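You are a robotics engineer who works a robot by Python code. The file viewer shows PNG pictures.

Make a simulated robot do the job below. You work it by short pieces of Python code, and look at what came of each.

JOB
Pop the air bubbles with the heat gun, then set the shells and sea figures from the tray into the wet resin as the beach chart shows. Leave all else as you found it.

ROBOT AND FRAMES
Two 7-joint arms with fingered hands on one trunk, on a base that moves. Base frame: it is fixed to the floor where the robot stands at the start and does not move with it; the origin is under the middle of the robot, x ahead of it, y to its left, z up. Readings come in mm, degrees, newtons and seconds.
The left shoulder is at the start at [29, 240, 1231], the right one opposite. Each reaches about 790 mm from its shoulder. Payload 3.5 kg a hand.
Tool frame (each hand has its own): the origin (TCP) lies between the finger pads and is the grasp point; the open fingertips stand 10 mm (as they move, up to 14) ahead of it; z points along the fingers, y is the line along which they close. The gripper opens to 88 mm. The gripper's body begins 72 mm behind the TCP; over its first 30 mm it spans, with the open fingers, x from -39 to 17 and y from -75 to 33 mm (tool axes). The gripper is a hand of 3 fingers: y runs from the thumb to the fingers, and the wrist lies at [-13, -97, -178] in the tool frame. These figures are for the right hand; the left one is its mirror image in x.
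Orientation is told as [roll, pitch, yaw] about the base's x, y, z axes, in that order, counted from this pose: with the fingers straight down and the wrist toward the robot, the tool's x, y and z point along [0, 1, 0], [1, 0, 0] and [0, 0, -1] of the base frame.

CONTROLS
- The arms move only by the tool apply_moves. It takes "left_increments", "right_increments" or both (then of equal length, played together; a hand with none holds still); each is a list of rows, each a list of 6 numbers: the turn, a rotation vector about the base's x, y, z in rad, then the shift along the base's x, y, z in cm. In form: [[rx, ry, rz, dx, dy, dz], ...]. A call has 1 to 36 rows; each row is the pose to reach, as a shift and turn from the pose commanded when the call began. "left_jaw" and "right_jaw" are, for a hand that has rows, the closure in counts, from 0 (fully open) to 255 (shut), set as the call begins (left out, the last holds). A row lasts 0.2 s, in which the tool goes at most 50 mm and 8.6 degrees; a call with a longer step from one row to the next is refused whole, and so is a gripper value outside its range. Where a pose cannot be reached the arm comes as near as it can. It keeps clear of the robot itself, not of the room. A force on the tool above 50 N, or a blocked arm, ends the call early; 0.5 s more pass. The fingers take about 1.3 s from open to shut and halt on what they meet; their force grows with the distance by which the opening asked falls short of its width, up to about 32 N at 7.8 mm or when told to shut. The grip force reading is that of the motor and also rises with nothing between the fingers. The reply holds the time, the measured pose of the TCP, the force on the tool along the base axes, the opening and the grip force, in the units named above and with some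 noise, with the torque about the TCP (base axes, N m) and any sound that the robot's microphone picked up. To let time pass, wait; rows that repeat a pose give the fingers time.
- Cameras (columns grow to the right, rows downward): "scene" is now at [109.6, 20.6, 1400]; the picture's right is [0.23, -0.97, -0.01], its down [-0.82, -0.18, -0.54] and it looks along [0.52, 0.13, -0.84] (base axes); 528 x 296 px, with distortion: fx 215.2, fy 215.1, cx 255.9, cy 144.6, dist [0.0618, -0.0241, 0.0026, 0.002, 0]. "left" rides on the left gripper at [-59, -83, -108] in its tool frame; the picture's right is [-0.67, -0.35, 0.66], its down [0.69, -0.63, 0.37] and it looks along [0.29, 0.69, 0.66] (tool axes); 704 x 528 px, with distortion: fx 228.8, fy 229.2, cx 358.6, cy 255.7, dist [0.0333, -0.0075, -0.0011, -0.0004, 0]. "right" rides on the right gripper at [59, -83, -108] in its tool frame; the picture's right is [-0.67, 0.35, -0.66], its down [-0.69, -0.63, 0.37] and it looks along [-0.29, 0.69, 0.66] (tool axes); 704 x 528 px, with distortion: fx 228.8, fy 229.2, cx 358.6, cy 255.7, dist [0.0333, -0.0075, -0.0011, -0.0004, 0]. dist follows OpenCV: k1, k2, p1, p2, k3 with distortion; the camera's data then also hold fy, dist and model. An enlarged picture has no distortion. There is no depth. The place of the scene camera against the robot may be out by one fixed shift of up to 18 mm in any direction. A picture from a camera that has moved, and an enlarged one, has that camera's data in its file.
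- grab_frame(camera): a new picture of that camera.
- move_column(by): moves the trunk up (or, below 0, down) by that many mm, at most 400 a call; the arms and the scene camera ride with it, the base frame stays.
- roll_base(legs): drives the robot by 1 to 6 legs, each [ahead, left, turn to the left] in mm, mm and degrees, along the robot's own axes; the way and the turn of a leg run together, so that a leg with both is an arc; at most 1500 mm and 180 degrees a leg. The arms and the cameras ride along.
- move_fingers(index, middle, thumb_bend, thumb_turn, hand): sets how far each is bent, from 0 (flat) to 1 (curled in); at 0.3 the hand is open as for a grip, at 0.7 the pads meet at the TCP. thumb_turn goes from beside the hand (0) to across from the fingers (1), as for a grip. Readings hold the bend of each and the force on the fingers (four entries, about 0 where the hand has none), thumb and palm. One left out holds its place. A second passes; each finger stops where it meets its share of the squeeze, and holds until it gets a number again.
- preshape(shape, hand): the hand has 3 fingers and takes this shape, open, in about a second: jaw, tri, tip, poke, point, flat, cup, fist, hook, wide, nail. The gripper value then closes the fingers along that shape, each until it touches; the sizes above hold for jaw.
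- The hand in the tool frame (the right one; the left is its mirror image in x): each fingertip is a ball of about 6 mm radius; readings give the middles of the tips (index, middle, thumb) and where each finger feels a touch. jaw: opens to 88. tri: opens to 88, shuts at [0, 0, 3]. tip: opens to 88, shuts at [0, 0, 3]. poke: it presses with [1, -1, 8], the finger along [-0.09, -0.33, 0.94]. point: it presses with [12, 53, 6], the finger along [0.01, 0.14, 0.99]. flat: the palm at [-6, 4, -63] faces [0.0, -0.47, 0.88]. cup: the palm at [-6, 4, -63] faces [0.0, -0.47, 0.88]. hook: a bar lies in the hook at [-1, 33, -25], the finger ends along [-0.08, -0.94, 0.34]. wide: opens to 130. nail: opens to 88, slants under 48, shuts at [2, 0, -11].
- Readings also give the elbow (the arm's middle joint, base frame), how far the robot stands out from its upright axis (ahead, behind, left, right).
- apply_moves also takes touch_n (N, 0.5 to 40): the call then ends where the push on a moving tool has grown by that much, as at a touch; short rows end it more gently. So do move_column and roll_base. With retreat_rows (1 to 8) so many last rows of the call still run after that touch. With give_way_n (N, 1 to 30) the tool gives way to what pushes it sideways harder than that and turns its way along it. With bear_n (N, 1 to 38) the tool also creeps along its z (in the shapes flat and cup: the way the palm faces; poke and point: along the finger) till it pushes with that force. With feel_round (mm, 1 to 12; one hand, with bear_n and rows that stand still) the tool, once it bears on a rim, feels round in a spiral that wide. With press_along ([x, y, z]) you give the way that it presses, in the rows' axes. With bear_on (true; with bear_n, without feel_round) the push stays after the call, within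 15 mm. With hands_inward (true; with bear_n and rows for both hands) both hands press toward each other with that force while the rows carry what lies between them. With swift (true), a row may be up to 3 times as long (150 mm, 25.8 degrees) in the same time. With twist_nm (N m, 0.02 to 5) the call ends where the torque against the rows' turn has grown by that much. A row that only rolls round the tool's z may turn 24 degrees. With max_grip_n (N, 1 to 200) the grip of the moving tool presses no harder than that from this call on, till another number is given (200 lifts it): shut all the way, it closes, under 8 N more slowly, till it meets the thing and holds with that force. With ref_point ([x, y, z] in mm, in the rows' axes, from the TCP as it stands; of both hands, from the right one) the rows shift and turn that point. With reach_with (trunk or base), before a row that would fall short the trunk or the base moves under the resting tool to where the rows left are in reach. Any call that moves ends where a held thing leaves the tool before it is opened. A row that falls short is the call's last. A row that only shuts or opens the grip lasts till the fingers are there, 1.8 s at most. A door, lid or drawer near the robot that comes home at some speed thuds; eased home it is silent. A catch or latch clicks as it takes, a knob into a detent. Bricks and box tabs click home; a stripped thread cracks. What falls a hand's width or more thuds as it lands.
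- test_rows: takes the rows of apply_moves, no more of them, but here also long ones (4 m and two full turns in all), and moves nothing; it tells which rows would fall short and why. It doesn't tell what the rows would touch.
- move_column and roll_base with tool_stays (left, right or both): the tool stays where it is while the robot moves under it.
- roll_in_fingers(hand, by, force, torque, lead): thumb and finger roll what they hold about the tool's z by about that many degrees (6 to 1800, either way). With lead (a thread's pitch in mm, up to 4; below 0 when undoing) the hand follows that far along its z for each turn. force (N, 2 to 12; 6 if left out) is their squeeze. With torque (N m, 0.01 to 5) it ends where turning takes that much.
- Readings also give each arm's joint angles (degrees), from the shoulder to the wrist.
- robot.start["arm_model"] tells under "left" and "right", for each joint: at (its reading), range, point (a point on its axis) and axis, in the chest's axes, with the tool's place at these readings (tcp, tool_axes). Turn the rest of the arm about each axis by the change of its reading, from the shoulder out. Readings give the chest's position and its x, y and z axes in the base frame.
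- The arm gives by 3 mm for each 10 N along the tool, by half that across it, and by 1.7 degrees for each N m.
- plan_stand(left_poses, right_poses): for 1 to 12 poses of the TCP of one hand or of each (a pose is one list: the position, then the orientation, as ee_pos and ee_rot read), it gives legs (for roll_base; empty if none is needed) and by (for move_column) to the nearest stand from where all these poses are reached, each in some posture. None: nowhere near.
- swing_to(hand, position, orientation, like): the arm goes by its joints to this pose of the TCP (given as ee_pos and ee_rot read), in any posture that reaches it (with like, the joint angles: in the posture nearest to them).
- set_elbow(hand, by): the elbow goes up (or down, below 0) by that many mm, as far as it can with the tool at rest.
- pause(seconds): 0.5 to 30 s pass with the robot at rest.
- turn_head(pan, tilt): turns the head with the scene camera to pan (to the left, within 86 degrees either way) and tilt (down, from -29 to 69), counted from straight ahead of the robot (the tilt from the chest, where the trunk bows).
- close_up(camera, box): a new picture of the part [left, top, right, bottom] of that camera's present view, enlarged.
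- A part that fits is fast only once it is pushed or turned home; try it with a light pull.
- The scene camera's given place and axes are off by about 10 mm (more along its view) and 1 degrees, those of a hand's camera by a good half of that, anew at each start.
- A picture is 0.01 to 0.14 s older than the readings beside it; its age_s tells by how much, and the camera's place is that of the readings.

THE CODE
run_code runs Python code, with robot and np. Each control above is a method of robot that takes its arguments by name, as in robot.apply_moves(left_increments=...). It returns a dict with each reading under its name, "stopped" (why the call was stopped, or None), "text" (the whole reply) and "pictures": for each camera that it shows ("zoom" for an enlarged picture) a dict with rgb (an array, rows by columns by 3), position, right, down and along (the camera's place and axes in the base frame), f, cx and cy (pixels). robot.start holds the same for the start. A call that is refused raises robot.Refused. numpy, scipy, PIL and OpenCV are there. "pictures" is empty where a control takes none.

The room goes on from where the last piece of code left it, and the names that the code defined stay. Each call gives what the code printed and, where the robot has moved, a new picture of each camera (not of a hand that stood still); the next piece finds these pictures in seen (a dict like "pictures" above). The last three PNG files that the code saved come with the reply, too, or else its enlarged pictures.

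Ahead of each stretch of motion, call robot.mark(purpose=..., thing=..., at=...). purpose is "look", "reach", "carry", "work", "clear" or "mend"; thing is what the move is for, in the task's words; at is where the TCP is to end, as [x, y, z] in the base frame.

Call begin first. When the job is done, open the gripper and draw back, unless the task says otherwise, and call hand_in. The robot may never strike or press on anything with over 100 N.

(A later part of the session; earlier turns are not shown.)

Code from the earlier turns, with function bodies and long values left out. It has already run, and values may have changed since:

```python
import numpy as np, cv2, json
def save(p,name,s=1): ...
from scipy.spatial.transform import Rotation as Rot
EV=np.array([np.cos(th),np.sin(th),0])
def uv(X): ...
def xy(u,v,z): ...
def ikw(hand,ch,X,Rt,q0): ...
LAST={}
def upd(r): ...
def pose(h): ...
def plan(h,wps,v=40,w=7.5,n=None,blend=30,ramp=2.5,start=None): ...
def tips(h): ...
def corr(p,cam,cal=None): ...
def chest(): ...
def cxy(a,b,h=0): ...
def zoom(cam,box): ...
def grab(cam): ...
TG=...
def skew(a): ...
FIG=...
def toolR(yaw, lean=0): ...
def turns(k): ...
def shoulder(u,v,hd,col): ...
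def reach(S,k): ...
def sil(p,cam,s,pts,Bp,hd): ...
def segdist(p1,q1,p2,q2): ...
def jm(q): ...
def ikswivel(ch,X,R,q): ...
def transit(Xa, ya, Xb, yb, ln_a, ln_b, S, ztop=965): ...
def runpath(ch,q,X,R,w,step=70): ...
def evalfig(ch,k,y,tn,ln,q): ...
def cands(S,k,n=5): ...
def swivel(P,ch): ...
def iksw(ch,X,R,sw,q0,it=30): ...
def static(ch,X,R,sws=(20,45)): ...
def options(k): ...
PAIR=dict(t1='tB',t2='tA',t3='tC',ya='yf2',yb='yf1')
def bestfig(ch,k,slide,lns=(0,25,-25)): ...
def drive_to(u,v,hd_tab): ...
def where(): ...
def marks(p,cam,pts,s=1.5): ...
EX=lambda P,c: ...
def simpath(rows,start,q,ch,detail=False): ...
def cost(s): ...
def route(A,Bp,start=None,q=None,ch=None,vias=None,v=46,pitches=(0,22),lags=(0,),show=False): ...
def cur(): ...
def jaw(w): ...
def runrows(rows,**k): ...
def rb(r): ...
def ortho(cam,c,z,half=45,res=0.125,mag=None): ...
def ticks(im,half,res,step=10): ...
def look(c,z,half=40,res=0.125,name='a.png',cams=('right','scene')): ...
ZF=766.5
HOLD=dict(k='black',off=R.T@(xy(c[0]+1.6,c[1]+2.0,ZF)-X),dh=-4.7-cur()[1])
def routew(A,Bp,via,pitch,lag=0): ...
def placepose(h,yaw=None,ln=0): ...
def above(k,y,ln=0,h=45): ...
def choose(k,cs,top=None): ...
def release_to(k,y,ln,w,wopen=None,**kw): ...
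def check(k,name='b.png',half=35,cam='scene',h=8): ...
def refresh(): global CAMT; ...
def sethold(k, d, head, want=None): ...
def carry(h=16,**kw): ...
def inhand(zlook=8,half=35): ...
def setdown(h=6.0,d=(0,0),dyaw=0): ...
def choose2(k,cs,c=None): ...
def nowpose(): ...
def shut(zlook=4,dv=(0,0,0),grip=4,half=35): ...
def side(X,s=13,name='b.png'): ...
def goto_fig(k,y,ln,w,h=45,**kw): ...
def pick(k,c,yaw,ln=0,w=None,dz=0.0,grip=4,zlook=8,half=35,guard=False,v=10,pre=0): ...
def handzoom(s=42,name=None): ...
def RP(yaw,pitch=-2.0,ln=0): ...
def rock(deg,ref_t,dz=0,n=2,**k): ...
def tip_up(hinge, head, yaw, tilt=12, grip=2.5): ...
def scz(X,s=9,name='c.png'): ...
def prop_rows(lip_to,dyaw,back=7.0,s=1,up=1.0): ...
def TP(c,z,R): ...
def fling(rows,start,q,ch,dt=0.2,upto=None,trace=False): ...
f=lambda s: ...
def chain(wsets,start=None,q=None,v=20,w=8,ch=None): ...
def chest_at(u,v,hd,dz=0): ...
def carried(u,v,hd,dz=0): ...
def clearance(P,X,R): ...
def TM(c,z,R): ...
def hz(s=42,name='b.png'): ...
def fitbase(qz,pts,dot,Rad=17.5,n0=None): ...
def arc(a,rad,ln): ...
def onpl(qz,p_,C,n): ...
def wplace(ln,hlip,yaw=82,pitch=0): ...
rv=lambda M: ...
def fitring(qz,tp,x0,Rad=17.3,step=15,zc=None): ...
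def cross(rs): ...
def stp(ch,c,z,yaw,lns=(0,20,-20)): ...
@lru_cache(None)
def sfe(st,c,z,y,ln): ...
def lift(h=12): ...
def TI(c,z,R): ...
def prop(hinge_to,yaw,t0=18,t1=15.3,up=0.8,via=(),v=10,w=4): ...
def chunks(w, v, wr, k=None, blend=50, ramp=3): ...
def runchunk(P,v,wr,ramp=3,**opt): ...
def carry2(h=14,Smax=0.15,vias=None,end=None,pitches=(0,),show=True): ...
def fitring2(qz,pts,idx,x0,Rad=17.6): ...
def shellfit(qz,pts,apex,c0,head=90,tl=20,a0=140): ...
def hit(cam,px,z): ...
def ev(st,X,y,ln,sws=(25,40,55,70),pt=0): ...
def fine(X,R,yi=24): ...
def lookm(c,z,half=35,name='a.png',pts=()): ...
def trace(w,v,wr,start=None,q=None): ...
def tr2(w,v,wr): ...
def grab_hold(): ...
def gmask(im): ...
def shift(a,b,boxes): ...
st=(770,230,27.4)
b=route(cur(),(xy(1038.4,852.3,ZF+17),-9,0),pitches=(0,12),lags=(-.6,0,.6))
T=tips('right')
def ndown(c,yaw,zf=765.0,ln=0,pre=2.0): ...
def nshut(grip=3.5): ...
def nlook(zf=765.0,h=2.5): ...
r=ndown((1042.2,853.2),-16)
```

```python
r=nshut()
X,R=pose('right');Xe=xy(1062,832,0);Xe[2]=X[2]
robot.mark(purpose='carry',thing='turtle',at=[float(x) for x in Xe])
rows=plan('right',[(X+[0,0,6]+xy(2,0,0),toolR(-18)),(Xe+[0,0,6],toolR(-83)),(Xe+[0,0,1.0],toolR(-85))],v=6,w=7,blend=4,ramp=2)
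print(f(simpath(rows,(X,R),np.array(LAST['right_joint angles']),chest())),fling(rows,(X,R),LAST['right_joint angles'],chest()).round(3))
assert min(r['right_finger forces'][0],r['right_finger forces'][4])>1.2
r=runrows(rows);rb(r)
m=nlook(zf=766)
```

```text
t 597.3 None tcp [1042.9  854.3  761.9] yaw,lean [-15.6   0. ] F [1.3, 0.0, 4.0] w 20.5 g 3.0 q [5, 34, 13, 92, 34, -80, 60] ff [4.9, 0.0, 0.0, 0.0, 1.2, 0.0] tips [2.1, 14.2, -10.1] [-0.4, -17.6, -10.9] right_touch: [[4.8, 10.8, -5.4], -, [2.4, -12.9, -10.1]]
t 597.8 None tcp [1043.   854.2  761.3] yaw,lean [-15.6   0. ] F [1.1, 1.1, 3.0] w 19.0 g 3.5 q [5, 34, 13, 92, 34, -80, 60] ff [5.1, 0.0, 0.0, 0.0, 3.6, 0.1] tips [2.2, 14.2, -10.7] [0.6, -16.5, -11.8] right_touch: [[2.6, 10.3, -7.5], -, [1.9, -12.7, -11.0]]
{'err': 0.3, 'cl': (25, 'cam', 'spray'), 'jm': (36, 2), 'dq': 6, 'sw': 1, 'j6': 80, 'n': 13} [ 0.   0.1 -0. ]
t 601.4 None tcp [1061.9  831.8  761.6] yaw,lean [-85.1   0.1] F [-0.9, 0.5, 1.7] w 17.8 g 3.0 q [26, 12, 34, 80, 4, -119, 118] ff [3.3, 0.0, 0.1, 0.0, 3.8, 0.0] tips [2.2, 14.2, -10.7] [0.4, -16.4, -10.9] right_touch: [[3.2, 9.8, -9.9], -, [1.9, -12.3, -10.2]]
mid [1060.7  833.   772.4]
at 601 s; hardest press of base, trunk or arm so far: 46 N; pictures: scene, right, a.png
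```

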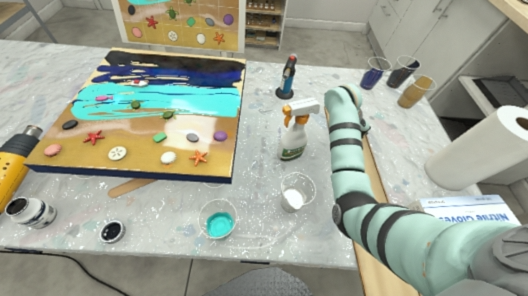

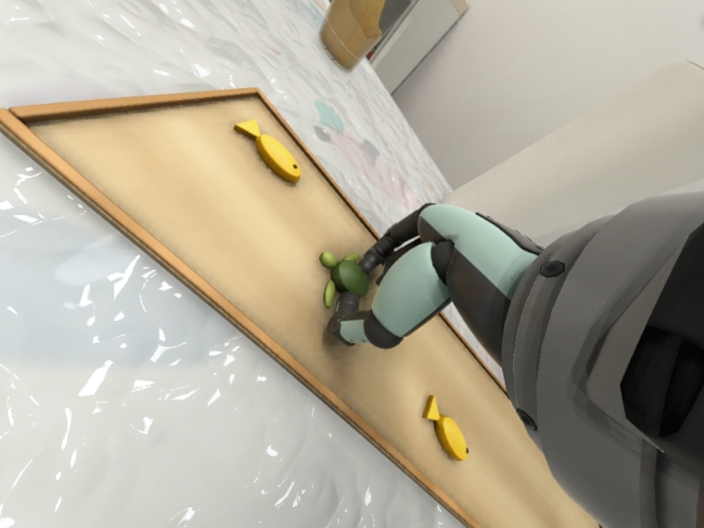

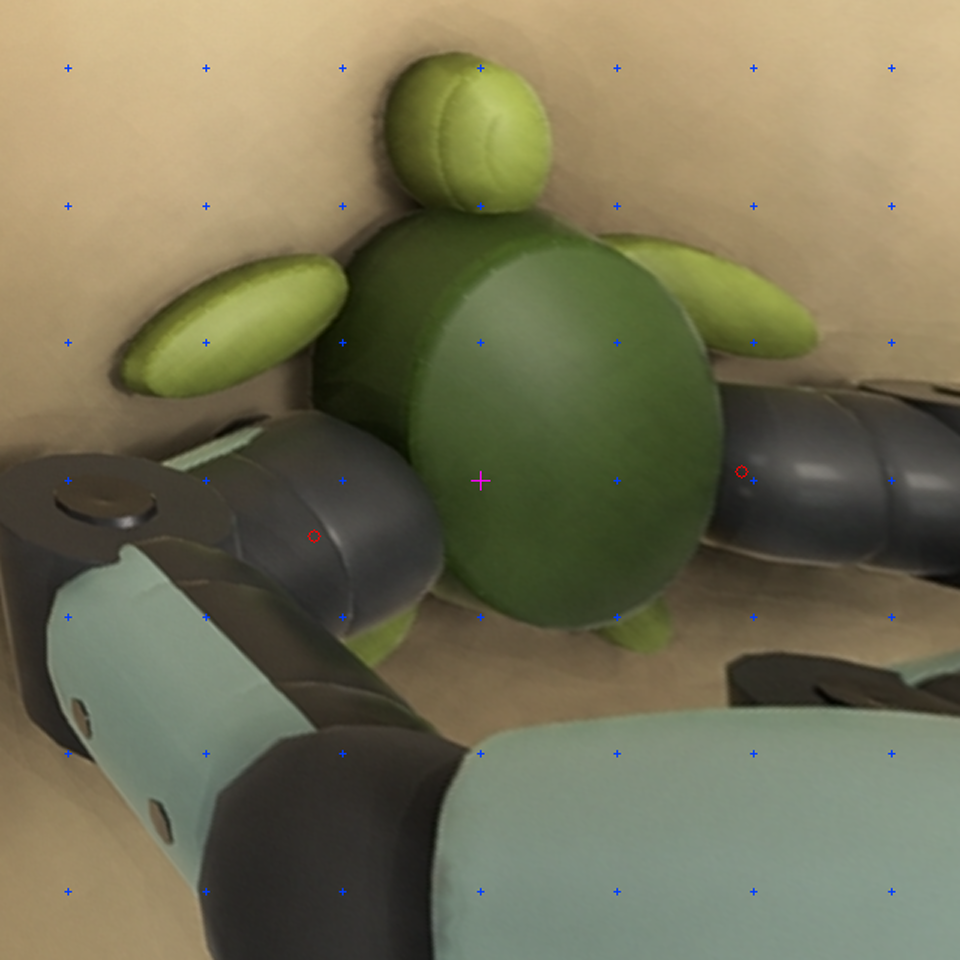

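```python
FIG['t2']=(1060.5,838.3,94)
i1=lookm((1083,926),767,half=30,name=None);i2=lookm((1033.5,712),767,half=30,name=None)
save(np.hstack([i1,i2]),'a.png');save(zoom('right',[225,105,330,190]),'b.png',1.3)
print(uv(np.array(corr(grab('right'),'right')['position'])),uv(LAST['right_elbow']))
o=[check(k,name=None,half=35,h=5)[:,560:] for k in('ya','yb')];save(np.hstack(o),'c.png')
```

```text
[964.5 880.9 878.5] [965.3 526.9 907.6]
at 601 s; hardest press of base, trunk or arm so far: 46 N; pictures: a.png, b.png, c.png
```

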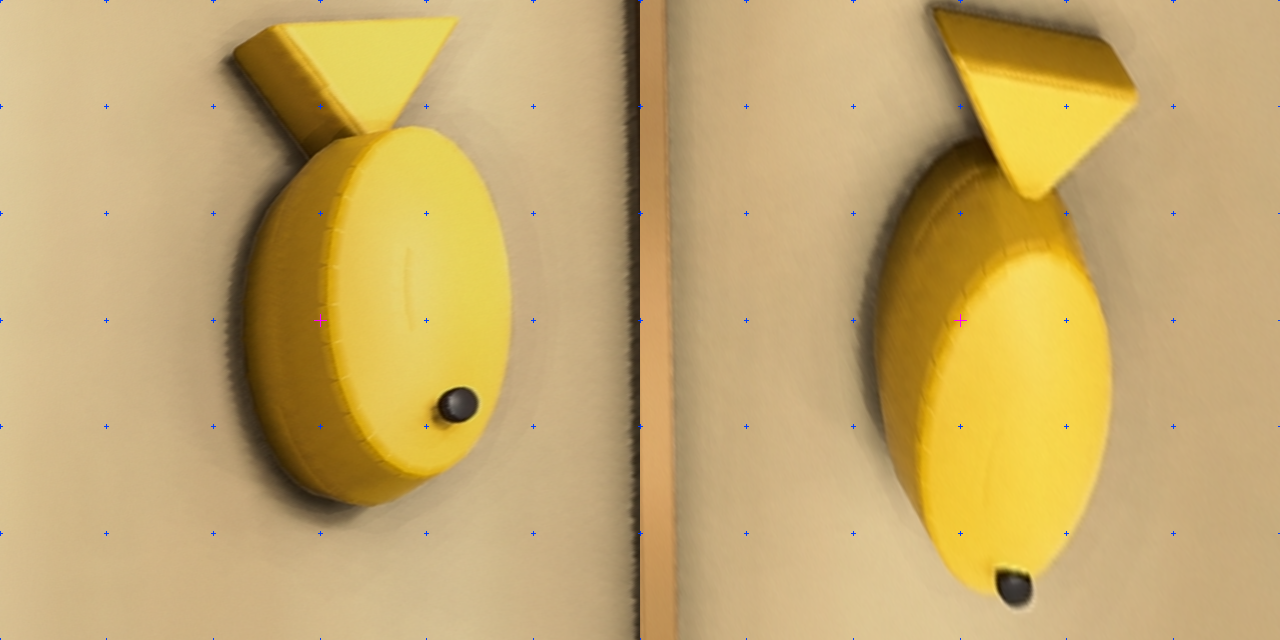

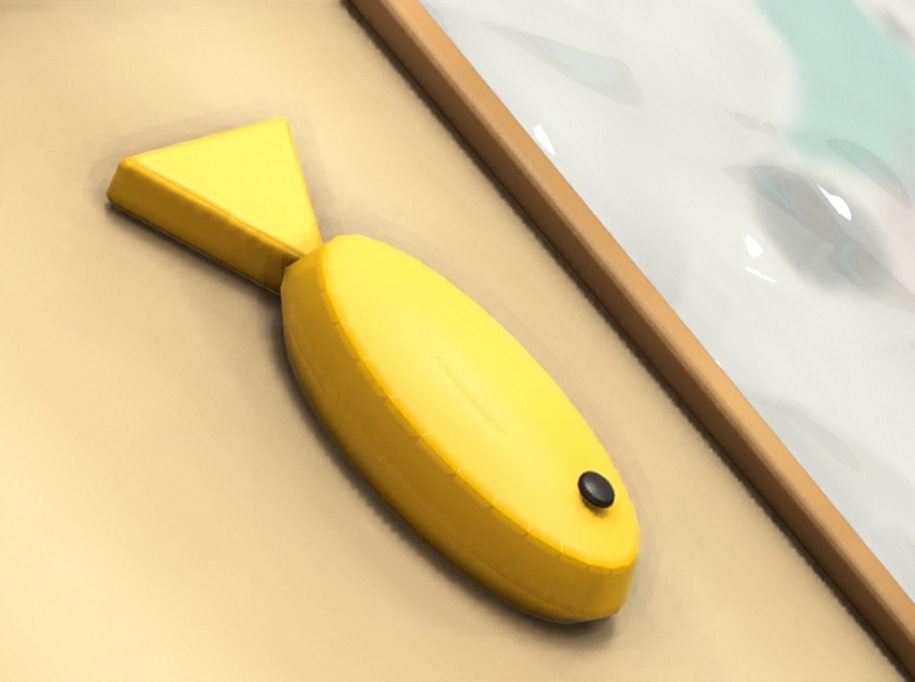

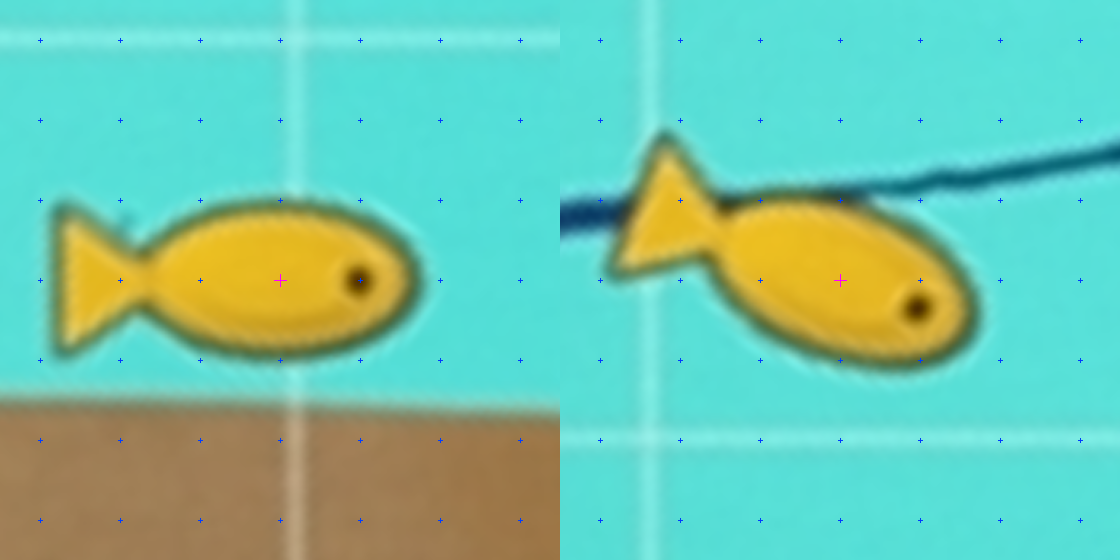

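```python
FIG['ya']=(1085.5,925.4,-87.5);FIG['yb']=(1034.8,711.9,-102)
robot.mark(purpose='clear',thing='turtle',at=[float(x) for x in xy(1062,840,785)])
r=upd(robot.apply_moves(right_increments=[[0.]*6],right_jaw=jaw(28)));rb(r)
X,R=pose('right');Rt=toolR(-87.5);Xh=xy(1084.8,925.4,766+7.2+15)-Rt@np.array([1.0,-.6,-11.3])
rows=plan('right',[(X+[0,0,24],R),(Xh+[0,0,8]-EV*12,Rt),(Xh,Rt)],v=16,w=8,blend=10,ramp=2);s=simpath(rows,(X,R),np.array(LAST['right_joint angles']),chest());print(f(s),s['q'].round())
b2=route((Xh,-87.5,0),(cxy(379,198.4,10),0,0),start=(Xh,Rt),q=s['q'],pitches=(0,),lags=(-.6,0,.6));print(f(b2[2]),b2[3:])
assert s['cl'][0]>12 and s['err']<2
robot.mark(purpose='reach',thing='yellow fish',at=[float(x) for x in Xh-[0,0,15]])
r=runrows(rows);rb(r)
T=tips('right');print([uv(t) for t in T],uv((T[0]+T[2])/2))
lookm((1085.5,925.4),767.5,pts=[(T[i],(255,0,0)) for i in(0,2)]+[(np.r_[T[i][:2],767.5],(0,160,0)) for i in(0,2)]);
```

```text
t 602.9 None tcp [1061.7  831.3  761.1] yaw,lean [-85.1   0.1] F [0.4, -0.4, 1.3] w 29.0 g 2.5 q [26, 12, 34, 80, 3, -119, 118] ff [0.6, 0.1, 0.0, 0.0, 0.4, 0.1] tips [1.5, 19.9, -11.1] [0.5, -22.4, -11.8] right_touch: [[3.8, 15.7, -4.9], -, -]
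{'err': 0.0, 'cl': (26, 'fore', 'sprayhead'), 'jm': (31, 4), 'dq': 8, 'sw': 6, 'j6': 105, 'n': 9} [  43.   29.   30.   43.    1. -105.  121.]
{'err': 0.1, 'cl': (18, 'upper', 'cup'), 'jm': (19, 2), 'dq': 9, 'sw': 9, 'j6': 109, 'n': 17} ((850, 905, 975, 915), 0, 0.6)
t 603.9 stopped in row 3 (right hand): the held thing left the tool; the commanded pose is now the measured one tcp [1061.1  831.9  765.8] yaw,lean [-85.1   0.1] F [-1.1, 0.0, 0.0] w 27.1 g 0.0 q [26, 13, 33, 81, 5, -121, 119] ff [0.1, 0.0, 0.1, 0.1, 0.1, 0.0] tips [1.8, 18.8, -9.8] [1.5, -20.2, -10.8]
[array([1079.7,  835.3,  775.5]), array([1058.1,  824.3,  806.1]), array([1040.8,  831.6,  776.7])] [1060.3  833.5  776.1]
at 604 s; hardest press of base, trunk or arm so far: 46 N; pictures: scene, right, a.png
```

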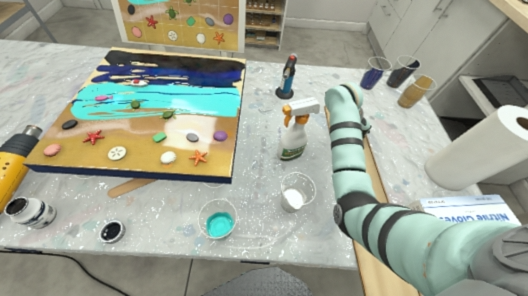

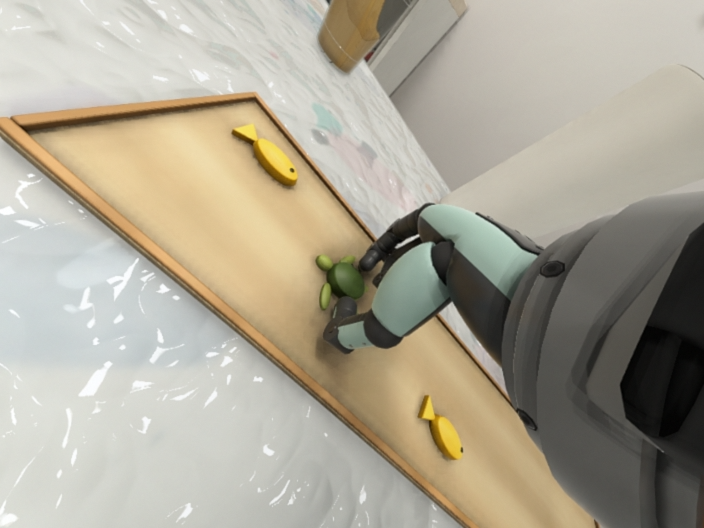

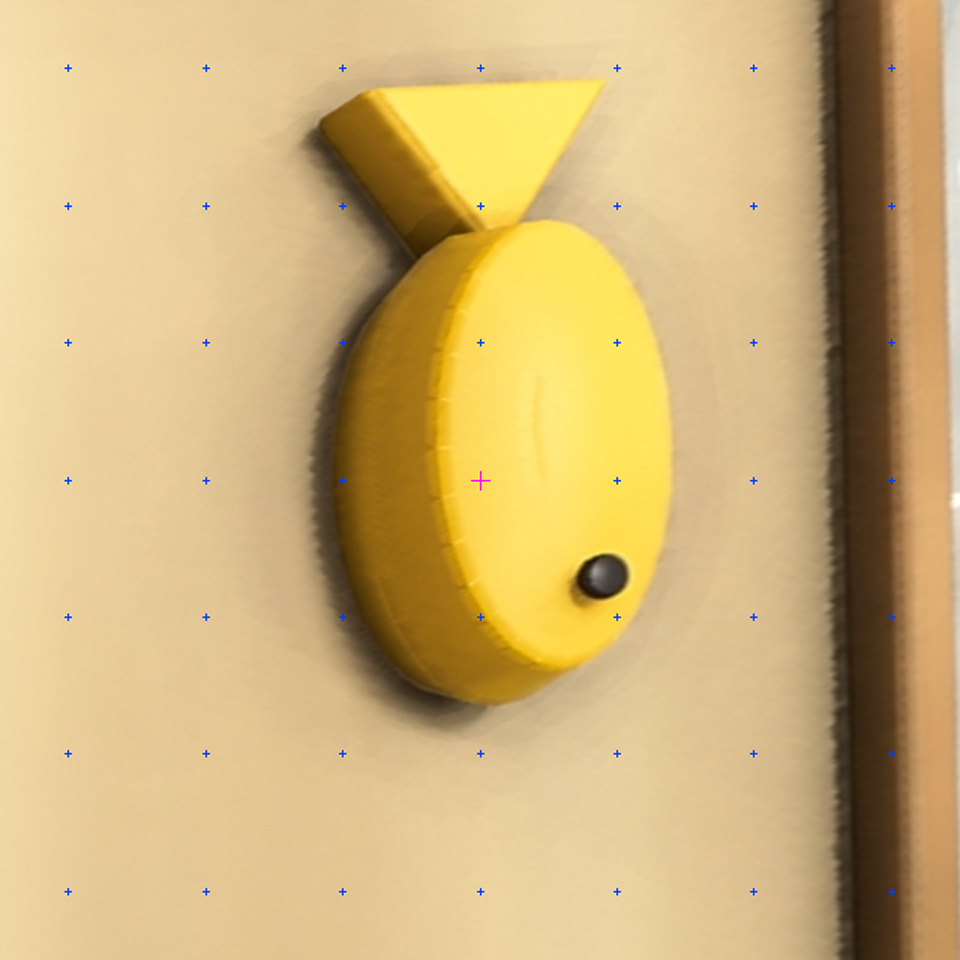

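```python
X,R=pose('right');Xh=xy(1084.2,925.6,766+7.2+15)-Rt@np.array([1.0,-.6,-11.3])
rows=plan('right',[(X+[0,0,19],R),(Xh+[0,0,8]-EV*12,Rt),(Xh,Rt)],v=16,w=8,blend=10,ramp=2);s=simpath(rows,(X,R),np.array(LAST['right_joint angles']),chest());print(f(s),s['q'].round())
r=runrows(rows);rb(r)
T=tips('right');print([uv(t) for t in T],uv((T[0]+T[2])/2))
lookm((1085.5,925.4),767.5,pts=[(T[i],(255,0,0)) for i in(0,2)]+[(np.r_[T[i][:2],767.5],(0,160,0)) for i in(0,2)]);
```

```text
{'err': 0.2, 'cl': (26, 'fore', 'sprayhead'), 'jm': (31, 4), 'dq': 7, 'sw': 7, 'j6': 106, 'n': 9} [  43.   29.   29.   43.    3. -106.  121.]
t 606.8 None tcp [1084.9  925.8  776.3] yaw,lean [-87.5  -0.1] F [-1.0, 0.3, 0.1] w 27.1 g 0.1 q [43, 28, 31, 45, 1, -106, 121] ff [0.0, 0.0, 0.1, 0.0, 0.0, 0.0] tips [1.8, 18.8, -9.8] [1.5, -20.2, -10.8]
[array([1103.6,  928.4,  786.1]), array([1081.6,  918.2,  816.6]), array([1064.6,  926.4,  787.1])] [1084.1  927.4  786.6]
at 607 s; hardest press of base, trunk or arm so far: 46 N; pictures: scene, right, a.png
```

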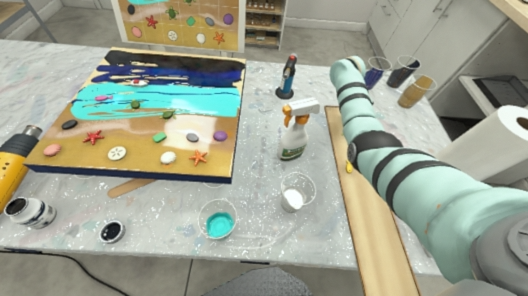

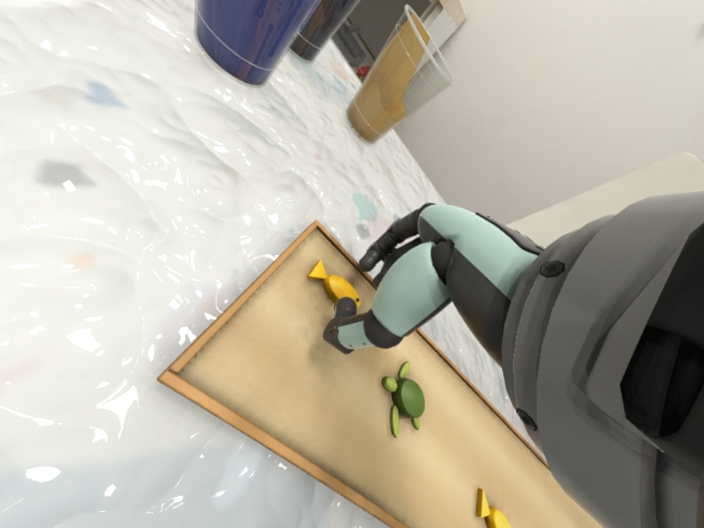

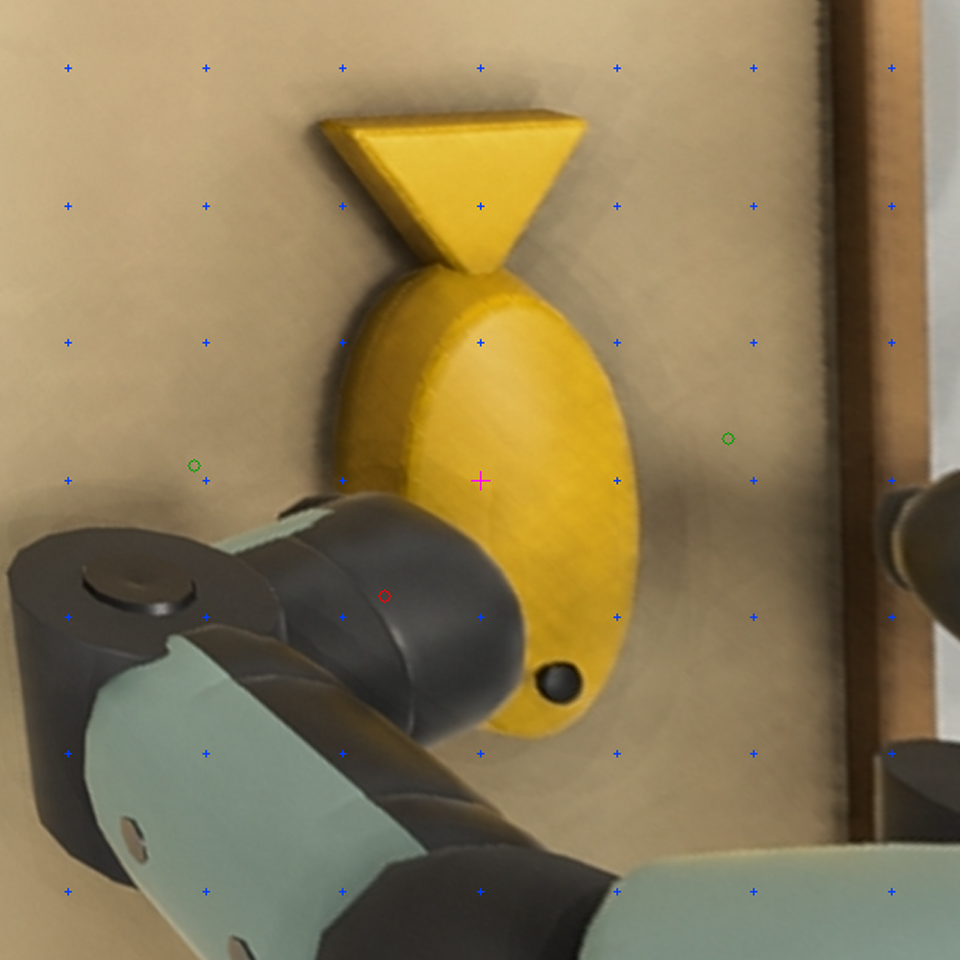

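```python
r=ndown((1083.8,926.6),-87.5,zf=765.5)
ff=r['right_finger forces'];T=tips('right')
if max(T[0][2],T[2][2])<774.6:
    r=nshut(3.0)
m=nlook(zf=765.5,h=2);h0=grab_hold()
```

```text
t 608.0 None tcp [1083.9  924.1  761.7] yaw,lean [-87.6  -0.1] F [0.9, 0.5, 2.8] w 27.4 g 0.0 q [43, 29, 30, 41, 0, -102, 121] ff [2.6, 0.0, 0.0, 0.0, 0.0, 0.0] tips [1.4, 18.8, -11.1] [1.5, -20.2, -10.8] right_touch: [[0.8, 27.4, -8.1], -, -]
[array([1102.5,  926.3,  772.9]), array([1080.3,  916.5,  802. ]), array([1063.6,  924.7,  772.4])] mid [1083.1  925.5  772.7]
t 609.6 None tcp [1084.3  923.5  762. ] yaw,lean [-87.6  -0.1] F [0.4, 0.6, 1.8] w 13.5 g 3.0 q [43, 28, 30, 41, 0, -102, 121] ff [4.7, 0.0, 0.1, 0.0, 3.1, 0.1] tips [3.2, 10.0, -10.7] [2.1, -15.2, -12.7] right_touch: [[1.7, 7.7, -9.5], -, [2.5, -10.3, -10.8]]
mid [1081.6  926.   773.7]
at 610 s; hardest press of base, trunk or arm so far: 46 N; pictures: scene, right, a.png
```

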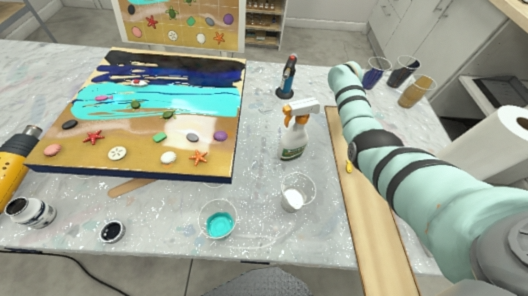

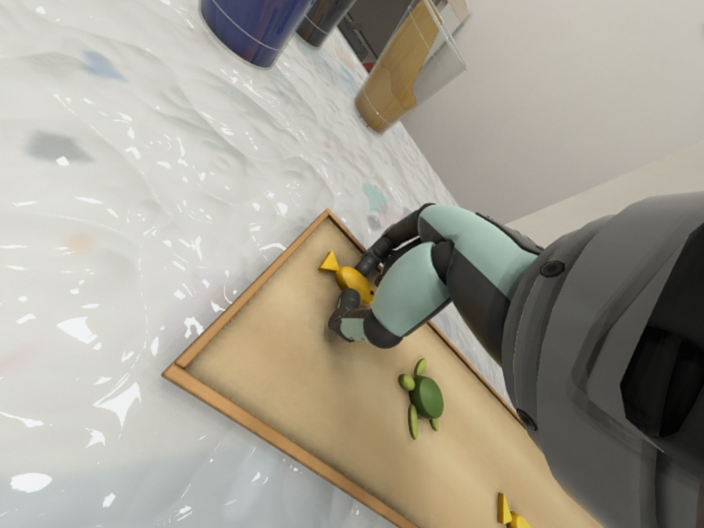

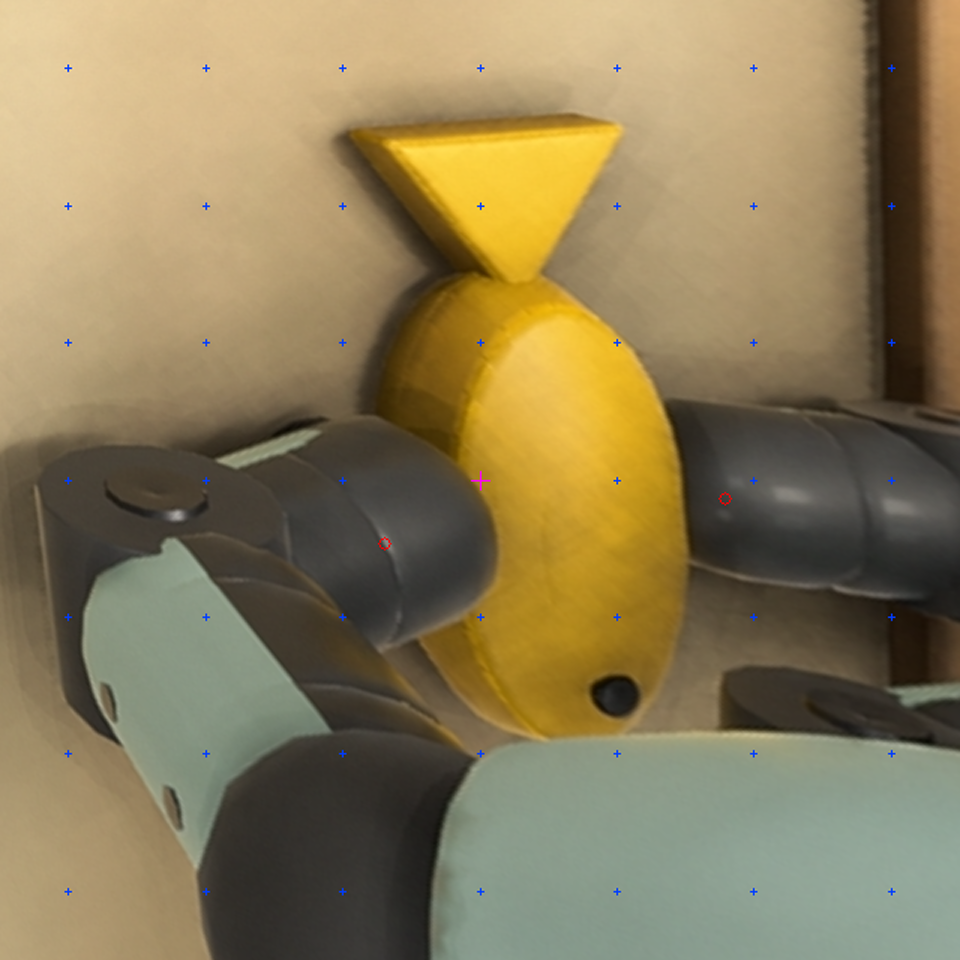

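```python
X,R=pose('right');idx=np.array([2.5,10.5,-10.7]);R2=R@Rot.from_euler('x',-3.2,degrees=True).as_matrix();X2=X+R@idx-R2@idx
row=[*map(float,rv(R2@R.T)),*map(float,(X2-X)/10)]
r=upd(robot.apply_moves(right_increments=[[x*.5 for x in row],row,row,row],bear_n=4));rb(r)
m=nlook(zf=765.5,h=2);print([uv(t) for t in tips('right')]);h1=grab_hold();save(np.hstack([h0,h1]),'b.png')
```

```text
t 610.6 None tcp [1085.8  924.7  760.7] yaw,lean [-87.3  -0.1] F [0.4, 0.3, 5.8] w 14.1 g 2.9 q [44, 28, 28, 39, -2, -102, 123] ff [4.0, 0.1, 0.1, 0.2, 6.7, 0.0] tips [3.0, 12.0, -11.5] [2.4, -14.2, -12.5] right_touch: [[2.6, 7.6, -9.3], -, [0.9, -11.5, -9.5]]
mid [1083.9  927.2  772.6]
[array([1097. ,  928.2,  772.9]), array([1080.9,  917.5,  804.4]), array([1070.8,  926.3,  772.3])]
at 611 s; hardest press of base, trunk or arm so far: 46 N; pictures: scene, right, a.png, b.png
```

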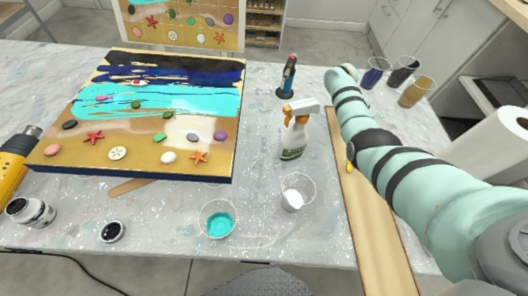

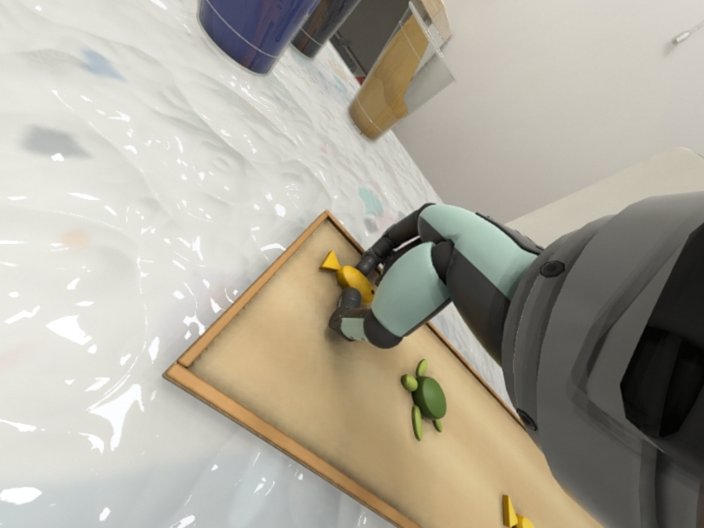

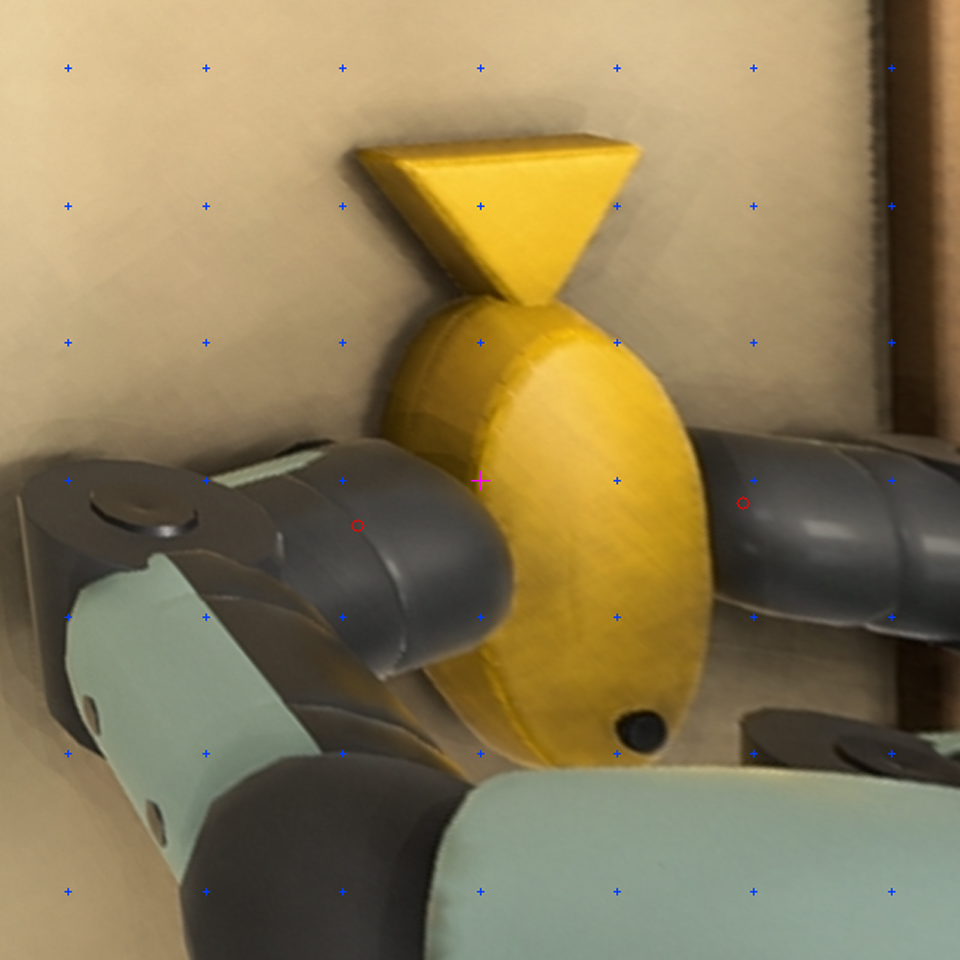

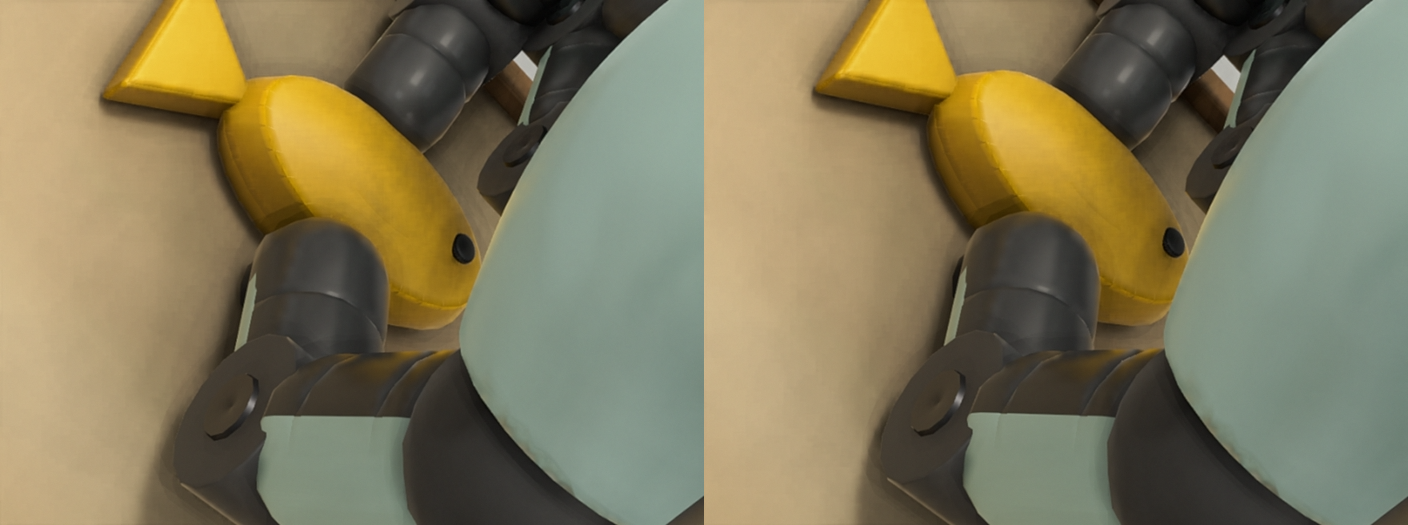

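```python
X,R=pose('right')
HOLD.clear();HOLD.update(k='ya',off=R.T@(xy(1084.0,927.0,765.6)-X),yaw=-0.9,ln=0,pt=-3.2);print(HOLD)
def placepose(h,yaw=None,ln=0):
    tg=TG[PAIR.get(HOLD['k'],HOLD['k'])];yaw=HOLD['yaw'] if yaw is None else yaw
    R=RP(yaw,HOLD.get('pt',0),HOLD.get('ln',0));return cxy(tg[0],tg[1],h)-R@HOLD['off'],R
robot.mark(purpose='carry',thing='yellow fish',at=[float(x) for x in placepose(4)[0]])
r=upd(robot.apply_moves(right_increments=[[0,0,0,0,0,z] for z in(.2,.55,1.0)]));rb(r)
h2=grab_hold();save(np.hstack([h1,h2]),'b.png')
Xb,Rb=placepose(14);print(uv(Xb));Q=lambda y:RP(y,-3.2)
for vv,zt,ys in((905,975,(-75,-50,-25,-5)),(905,975,(-60,-20,0,0)),(880,990,(-75,-50,-25,-5)),(930,960,(-75,-50,-25,-5)),(930,960,(-60,-25,-10,0))):
    w=[(xy(1078,925,810),Q(-85)),(xy(1010,vv+10,zt-45),Q(ys[0])),(xy(860,vv,zt),Q(ys[1])),(xy(720,(vv+800)/2,zt-25),Q(ys[2])),(Xb+xy(20,10,28),Q(ys[3])),(Xb,Rb)]
    print(vv,zt,ys);tr2(w,18,4.5)
```

```text
{'k': 'ya', 'off': array([ 2.4, -1.4, -5. ]), 'yaw': -0.9, 'ln': 0, 'pt': -3.2}
t 611.6 None tcp [1085.8  924.9  768.9] yaw,lean [-87.6  -0. ] F [0.5, 0.4, 1.0] w 13.7 g 2.6 q [43, 28, 28, 42, -2, -104, 123] ff [2.5, 0.0, 0.0, 0.0, 2.7, 0.0] tips [3.0, 10.8, -10.6] [2.2, -14.3, -11.5] right_touch: [[1.6, 7.3, -9.0], -, [2.2, -8.9, -11.2]]
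[624.9 802.6 879.1]
905 975 (-75, -50, -25, -5)
{'err': 0.3, 'cl': (13, 'fore', 'sprayhead'), 'jm': (21, 2), 'dq': 5, 'sw': 9, 'j6': 105, 'n': 37} (80, 'idx2', 'nozzle') S [0.115, 0.031, 0.002] min [0.001, -0.028, -0.0] max [0.115, 0.031, 0.016]
[37, 35, 33, 28, 24, 20, 17, 14, 13, 13, 13, 13, 13, 14, 15, 16, 17, 18, 19, 20, 22, 24, 26, 30, 32, 31, 31, 29, 28, 26, 23, 21, 18, 16, 15, 14, 13]
905 975 (-60, -20, 0, 0)
{'err': 0.3, 'cl': (10, 'upper', 'cup'), 'jm': (22, 2), 'dq': 6, 'sw': 8, 'j6': 105, 'n': 37} (78, 'idx2', 'nozzle') S [0.102, 0.047, 0.025] min [0.001, -0.012, 0.0] max [0.102, 0.047, 0.025]
[37, 35, 33, 29, 26, 24, 22, 21, 22, 23, 24, 24, 24, 24, 25, 26, 27, 29, 30, 29, 27, 23, 20, 17, 15, 14, 12, 11, 10, 10, 10, 10, 11, 12, 14, 14, 14]
880 990 (-75, -50, -25, -5)
{'err': 0.3, 'cl': (12, 'upper', 'cup'), 'jm': (20, 2), 'dq': 6, 'sw': 10, 'j6': 105, 'n': 38} (96, 'back', 'sprayhead') S [0.14, 0.024, -0.016] min [0.001, -0.038, -0.016] max [0.14, 0.024, 0.008]
[37, 35, 33, 29, 25, 21, 17, 15, 14, 15, 16, 17, 19, 21, 22, 23, 24, 25, 26, 28, 31, 33, 36, 35, 34, 34, 34, 33, 32, 30, 27, 24, 21, 18, 16, 14, 13, 12]
930 960 (-75, -50, -25, -5)
{'err': 0.3, 'cl': (9, 'fore', 'sprayhead'), 'jm': (22, 2), 'dq': 5, 'sw': 8, 'j6': 105, 'n': 36} (57, 'idx2', 'nozzle') S [0.094, 0.039, 0.019] min [0.001, -0.018, 0.0] max [0.094, 0.039, 0.025]
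[37, 35, 33, 28, 24, 20, 17, 15, 14, 12, 11, 10, 9, 9, 10, 11, 12, 13, 13, 13, 13, 15, 18, 22, 26, 30, 28, 26, 24, 23, 21, 19, 17, 16, 15, 14]
930 960 (-60, -25, -10, 0)
{'err': 0.3, 'cl': (13, 'upper', 'cup'), 'jm': (22, 2), 'dq': 5, 'sw': 8, 'j6': 105, 'n': 36} (56, 'idx2', 'nozzle') S [0.088, 0.05, 0.033] min [0.001, -0.008, 0.0] max [0.088, 0.05, 0.033]
[37, 35, 33, 29, 26, 23, 22, 21, 21, 21, 20, 18, 16, 15, 15, 16, 18, 18, 18, 17, 16, 14, 13, 14, 16, 16, 15, 14, 13, 13, 13, 13, 13, 14, 14, 15]
at 612 s; hardest press of base, trunk or arm so far: 46 N; pictures: scene, right, b.png
```

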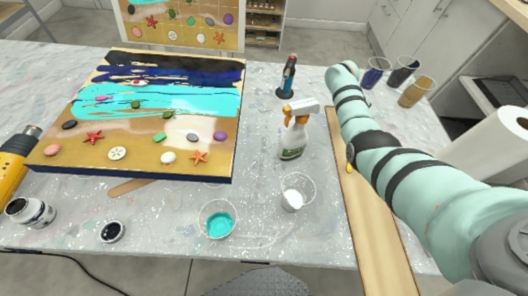

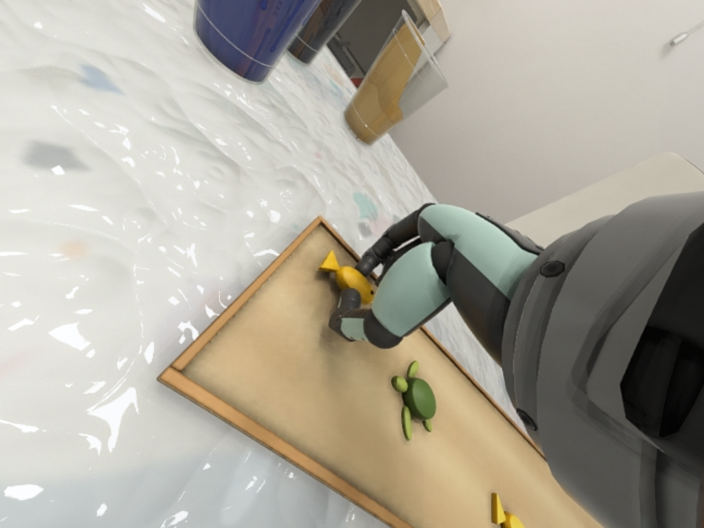

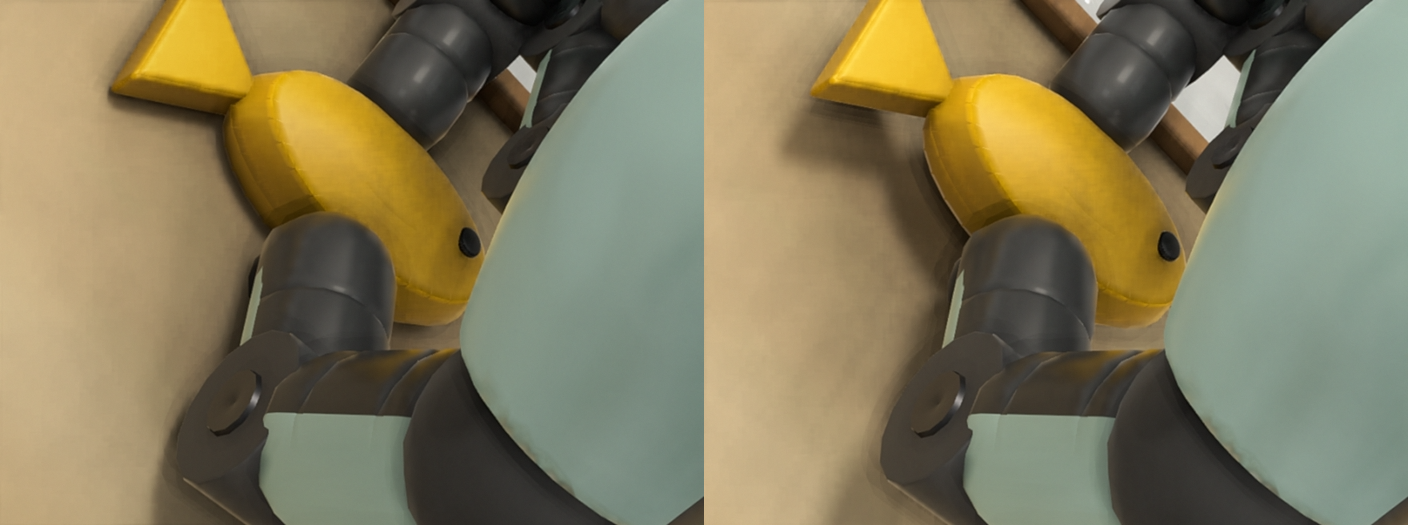

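```python
X,R=pose('right');qn=np.array(LAST['right_joint angles']);E0=ikw('right',chest(),X,R,qn)[2][3]
w=[(xy(1078,925,810),Q(-85)),(xy(1010,920,935),Q(-62)),(xy(860,910,980),Q(-25)),(xy(720,855,955),Q(-5)),(Xb+xy(20,10,28),Q(-1)),(Xb,Rb)]
for sw in(20,30,45,60):
    q,e,P=iksw(chest(),X,R,sw,qn);print(sw,'elbow up',round(P[3][2]-E0[2]),q.round(),e.round(1));trace(w,18,4.5,q=q)
```

```text
20 elbow up 3 [  43.   32.   17.   40.   11. -106.  128.] 0.3
{'err': 0.3, 'cl': (11, 'upper', 'cup'), 'jm': (28, 6), 'dq': 5, 'sw': 21, 'j6': 108, 'n': 37} (81, 'idx2', 'nozzle') S [0.108, 0.029, 0.024] min [0.001, -0.026, 0.0] max [0.108, 0.029, 0.024]
30 elbow up 9 [  42.   35.    7.   40.   21. -108.  133.] 0.1
{'err': 0.3, 'cl': (23, 'upper', 'cup'), 'jm': (24, 6), 'dq': 5, 'sw': 30, 'j6': 110, 'n': 37} (81, 'idx2', 'nozzle') S [0.107, 0.018, 0.031] min [0.001, -0.036, 0.001] max [0.107, 0.018, 0.031]
45 elbow up 19 [  42.   40.   -7.   40.   35. -109.  138.] 0.3
{'err': 0.1, 'cl': (24, 'fore', 'sprayhead'), 'jm': (20, 6), 'dq': 5, 'sw': 42, 'j6': 110, 'n': 37} (81, 'idx2', 'nozzle') S [0.095, 0.01, 0.046] min [0.0, -0.041, 0.001] max [0.095, 0.01, 0.046]
60 elbow up 33 [  43.   45.  -22.   40.   49. -108.  143.] 0.1
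{'err': 0.2, 'cl': (23, 'fore', 'sprayhead'), 'jm': (22, 6), 'dq': 5, 'sw': 52, 'j6': 109, 'n': 37} (81, 'idx2', 'nozzle') S [0.077, 0.02, 0.064] min [0.0, -0.028, 0.001] max [0.077, 0.02, 0.064]
at 612 s; hardest press of base, trunk or arm so far: 46 N; pictures: none, as the robot has not moved
```

```python
r=upd(robot.set_elbow(hand='right',by=16));rb(r)
X,R=pose('right');qn=np.array(LAST['right_joint angles']);print(swivel(ikw('right',chest(),X,R,qn)[2],chest()))
h3=grab_hold();save(np.hstack([h2,h3]),'b.png');tr2(w,18,4.5)
```

```text
t 612.8 None tcp [1085.5  924.7  768.9] yaw,lean [-87.4  -0. ] F [0.5, 0.1, 0.5] w 13.7 g 2.6 q [41, 37, 4, 42, 26, -109, 134] ff [2.6, 0.0, 0.1, 0.1, 2.5, 0.0] tips [3.0, 10.8, -10.6] [2.2, -14.3, -11.5] right_touch: [[2.7, 6.7, -10.4], -, [2.0, -8.0, -11.0]]
33.39104925796308
{'err': 0.3, 'cl': (24, 'fore', 'sprayhead'), 'jm': (22, 6), 'dq': 5, 'sw': 33, 'j6': 110, 'n': 37} (81, 'idx2', 'nozzle') S [0.104, 0.015, 0.033] min [0.001, -0.038, 0.001] max [0.104, 0.015, 0.033]
[55, 55, 55, 53, 51, 49, 48, 48, 49, 49, 50, 49, 47, 45, 44, 43, 43, 44, 43, 42, 41, 40, 37, 35, 33, 31, 29, 27, 25, 24, 25, 26, 28, 31, 30, 29, 28]
at 613 s; hardest press of base, trunk or arm so far: 46 N; pictures: scene, b.png
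```

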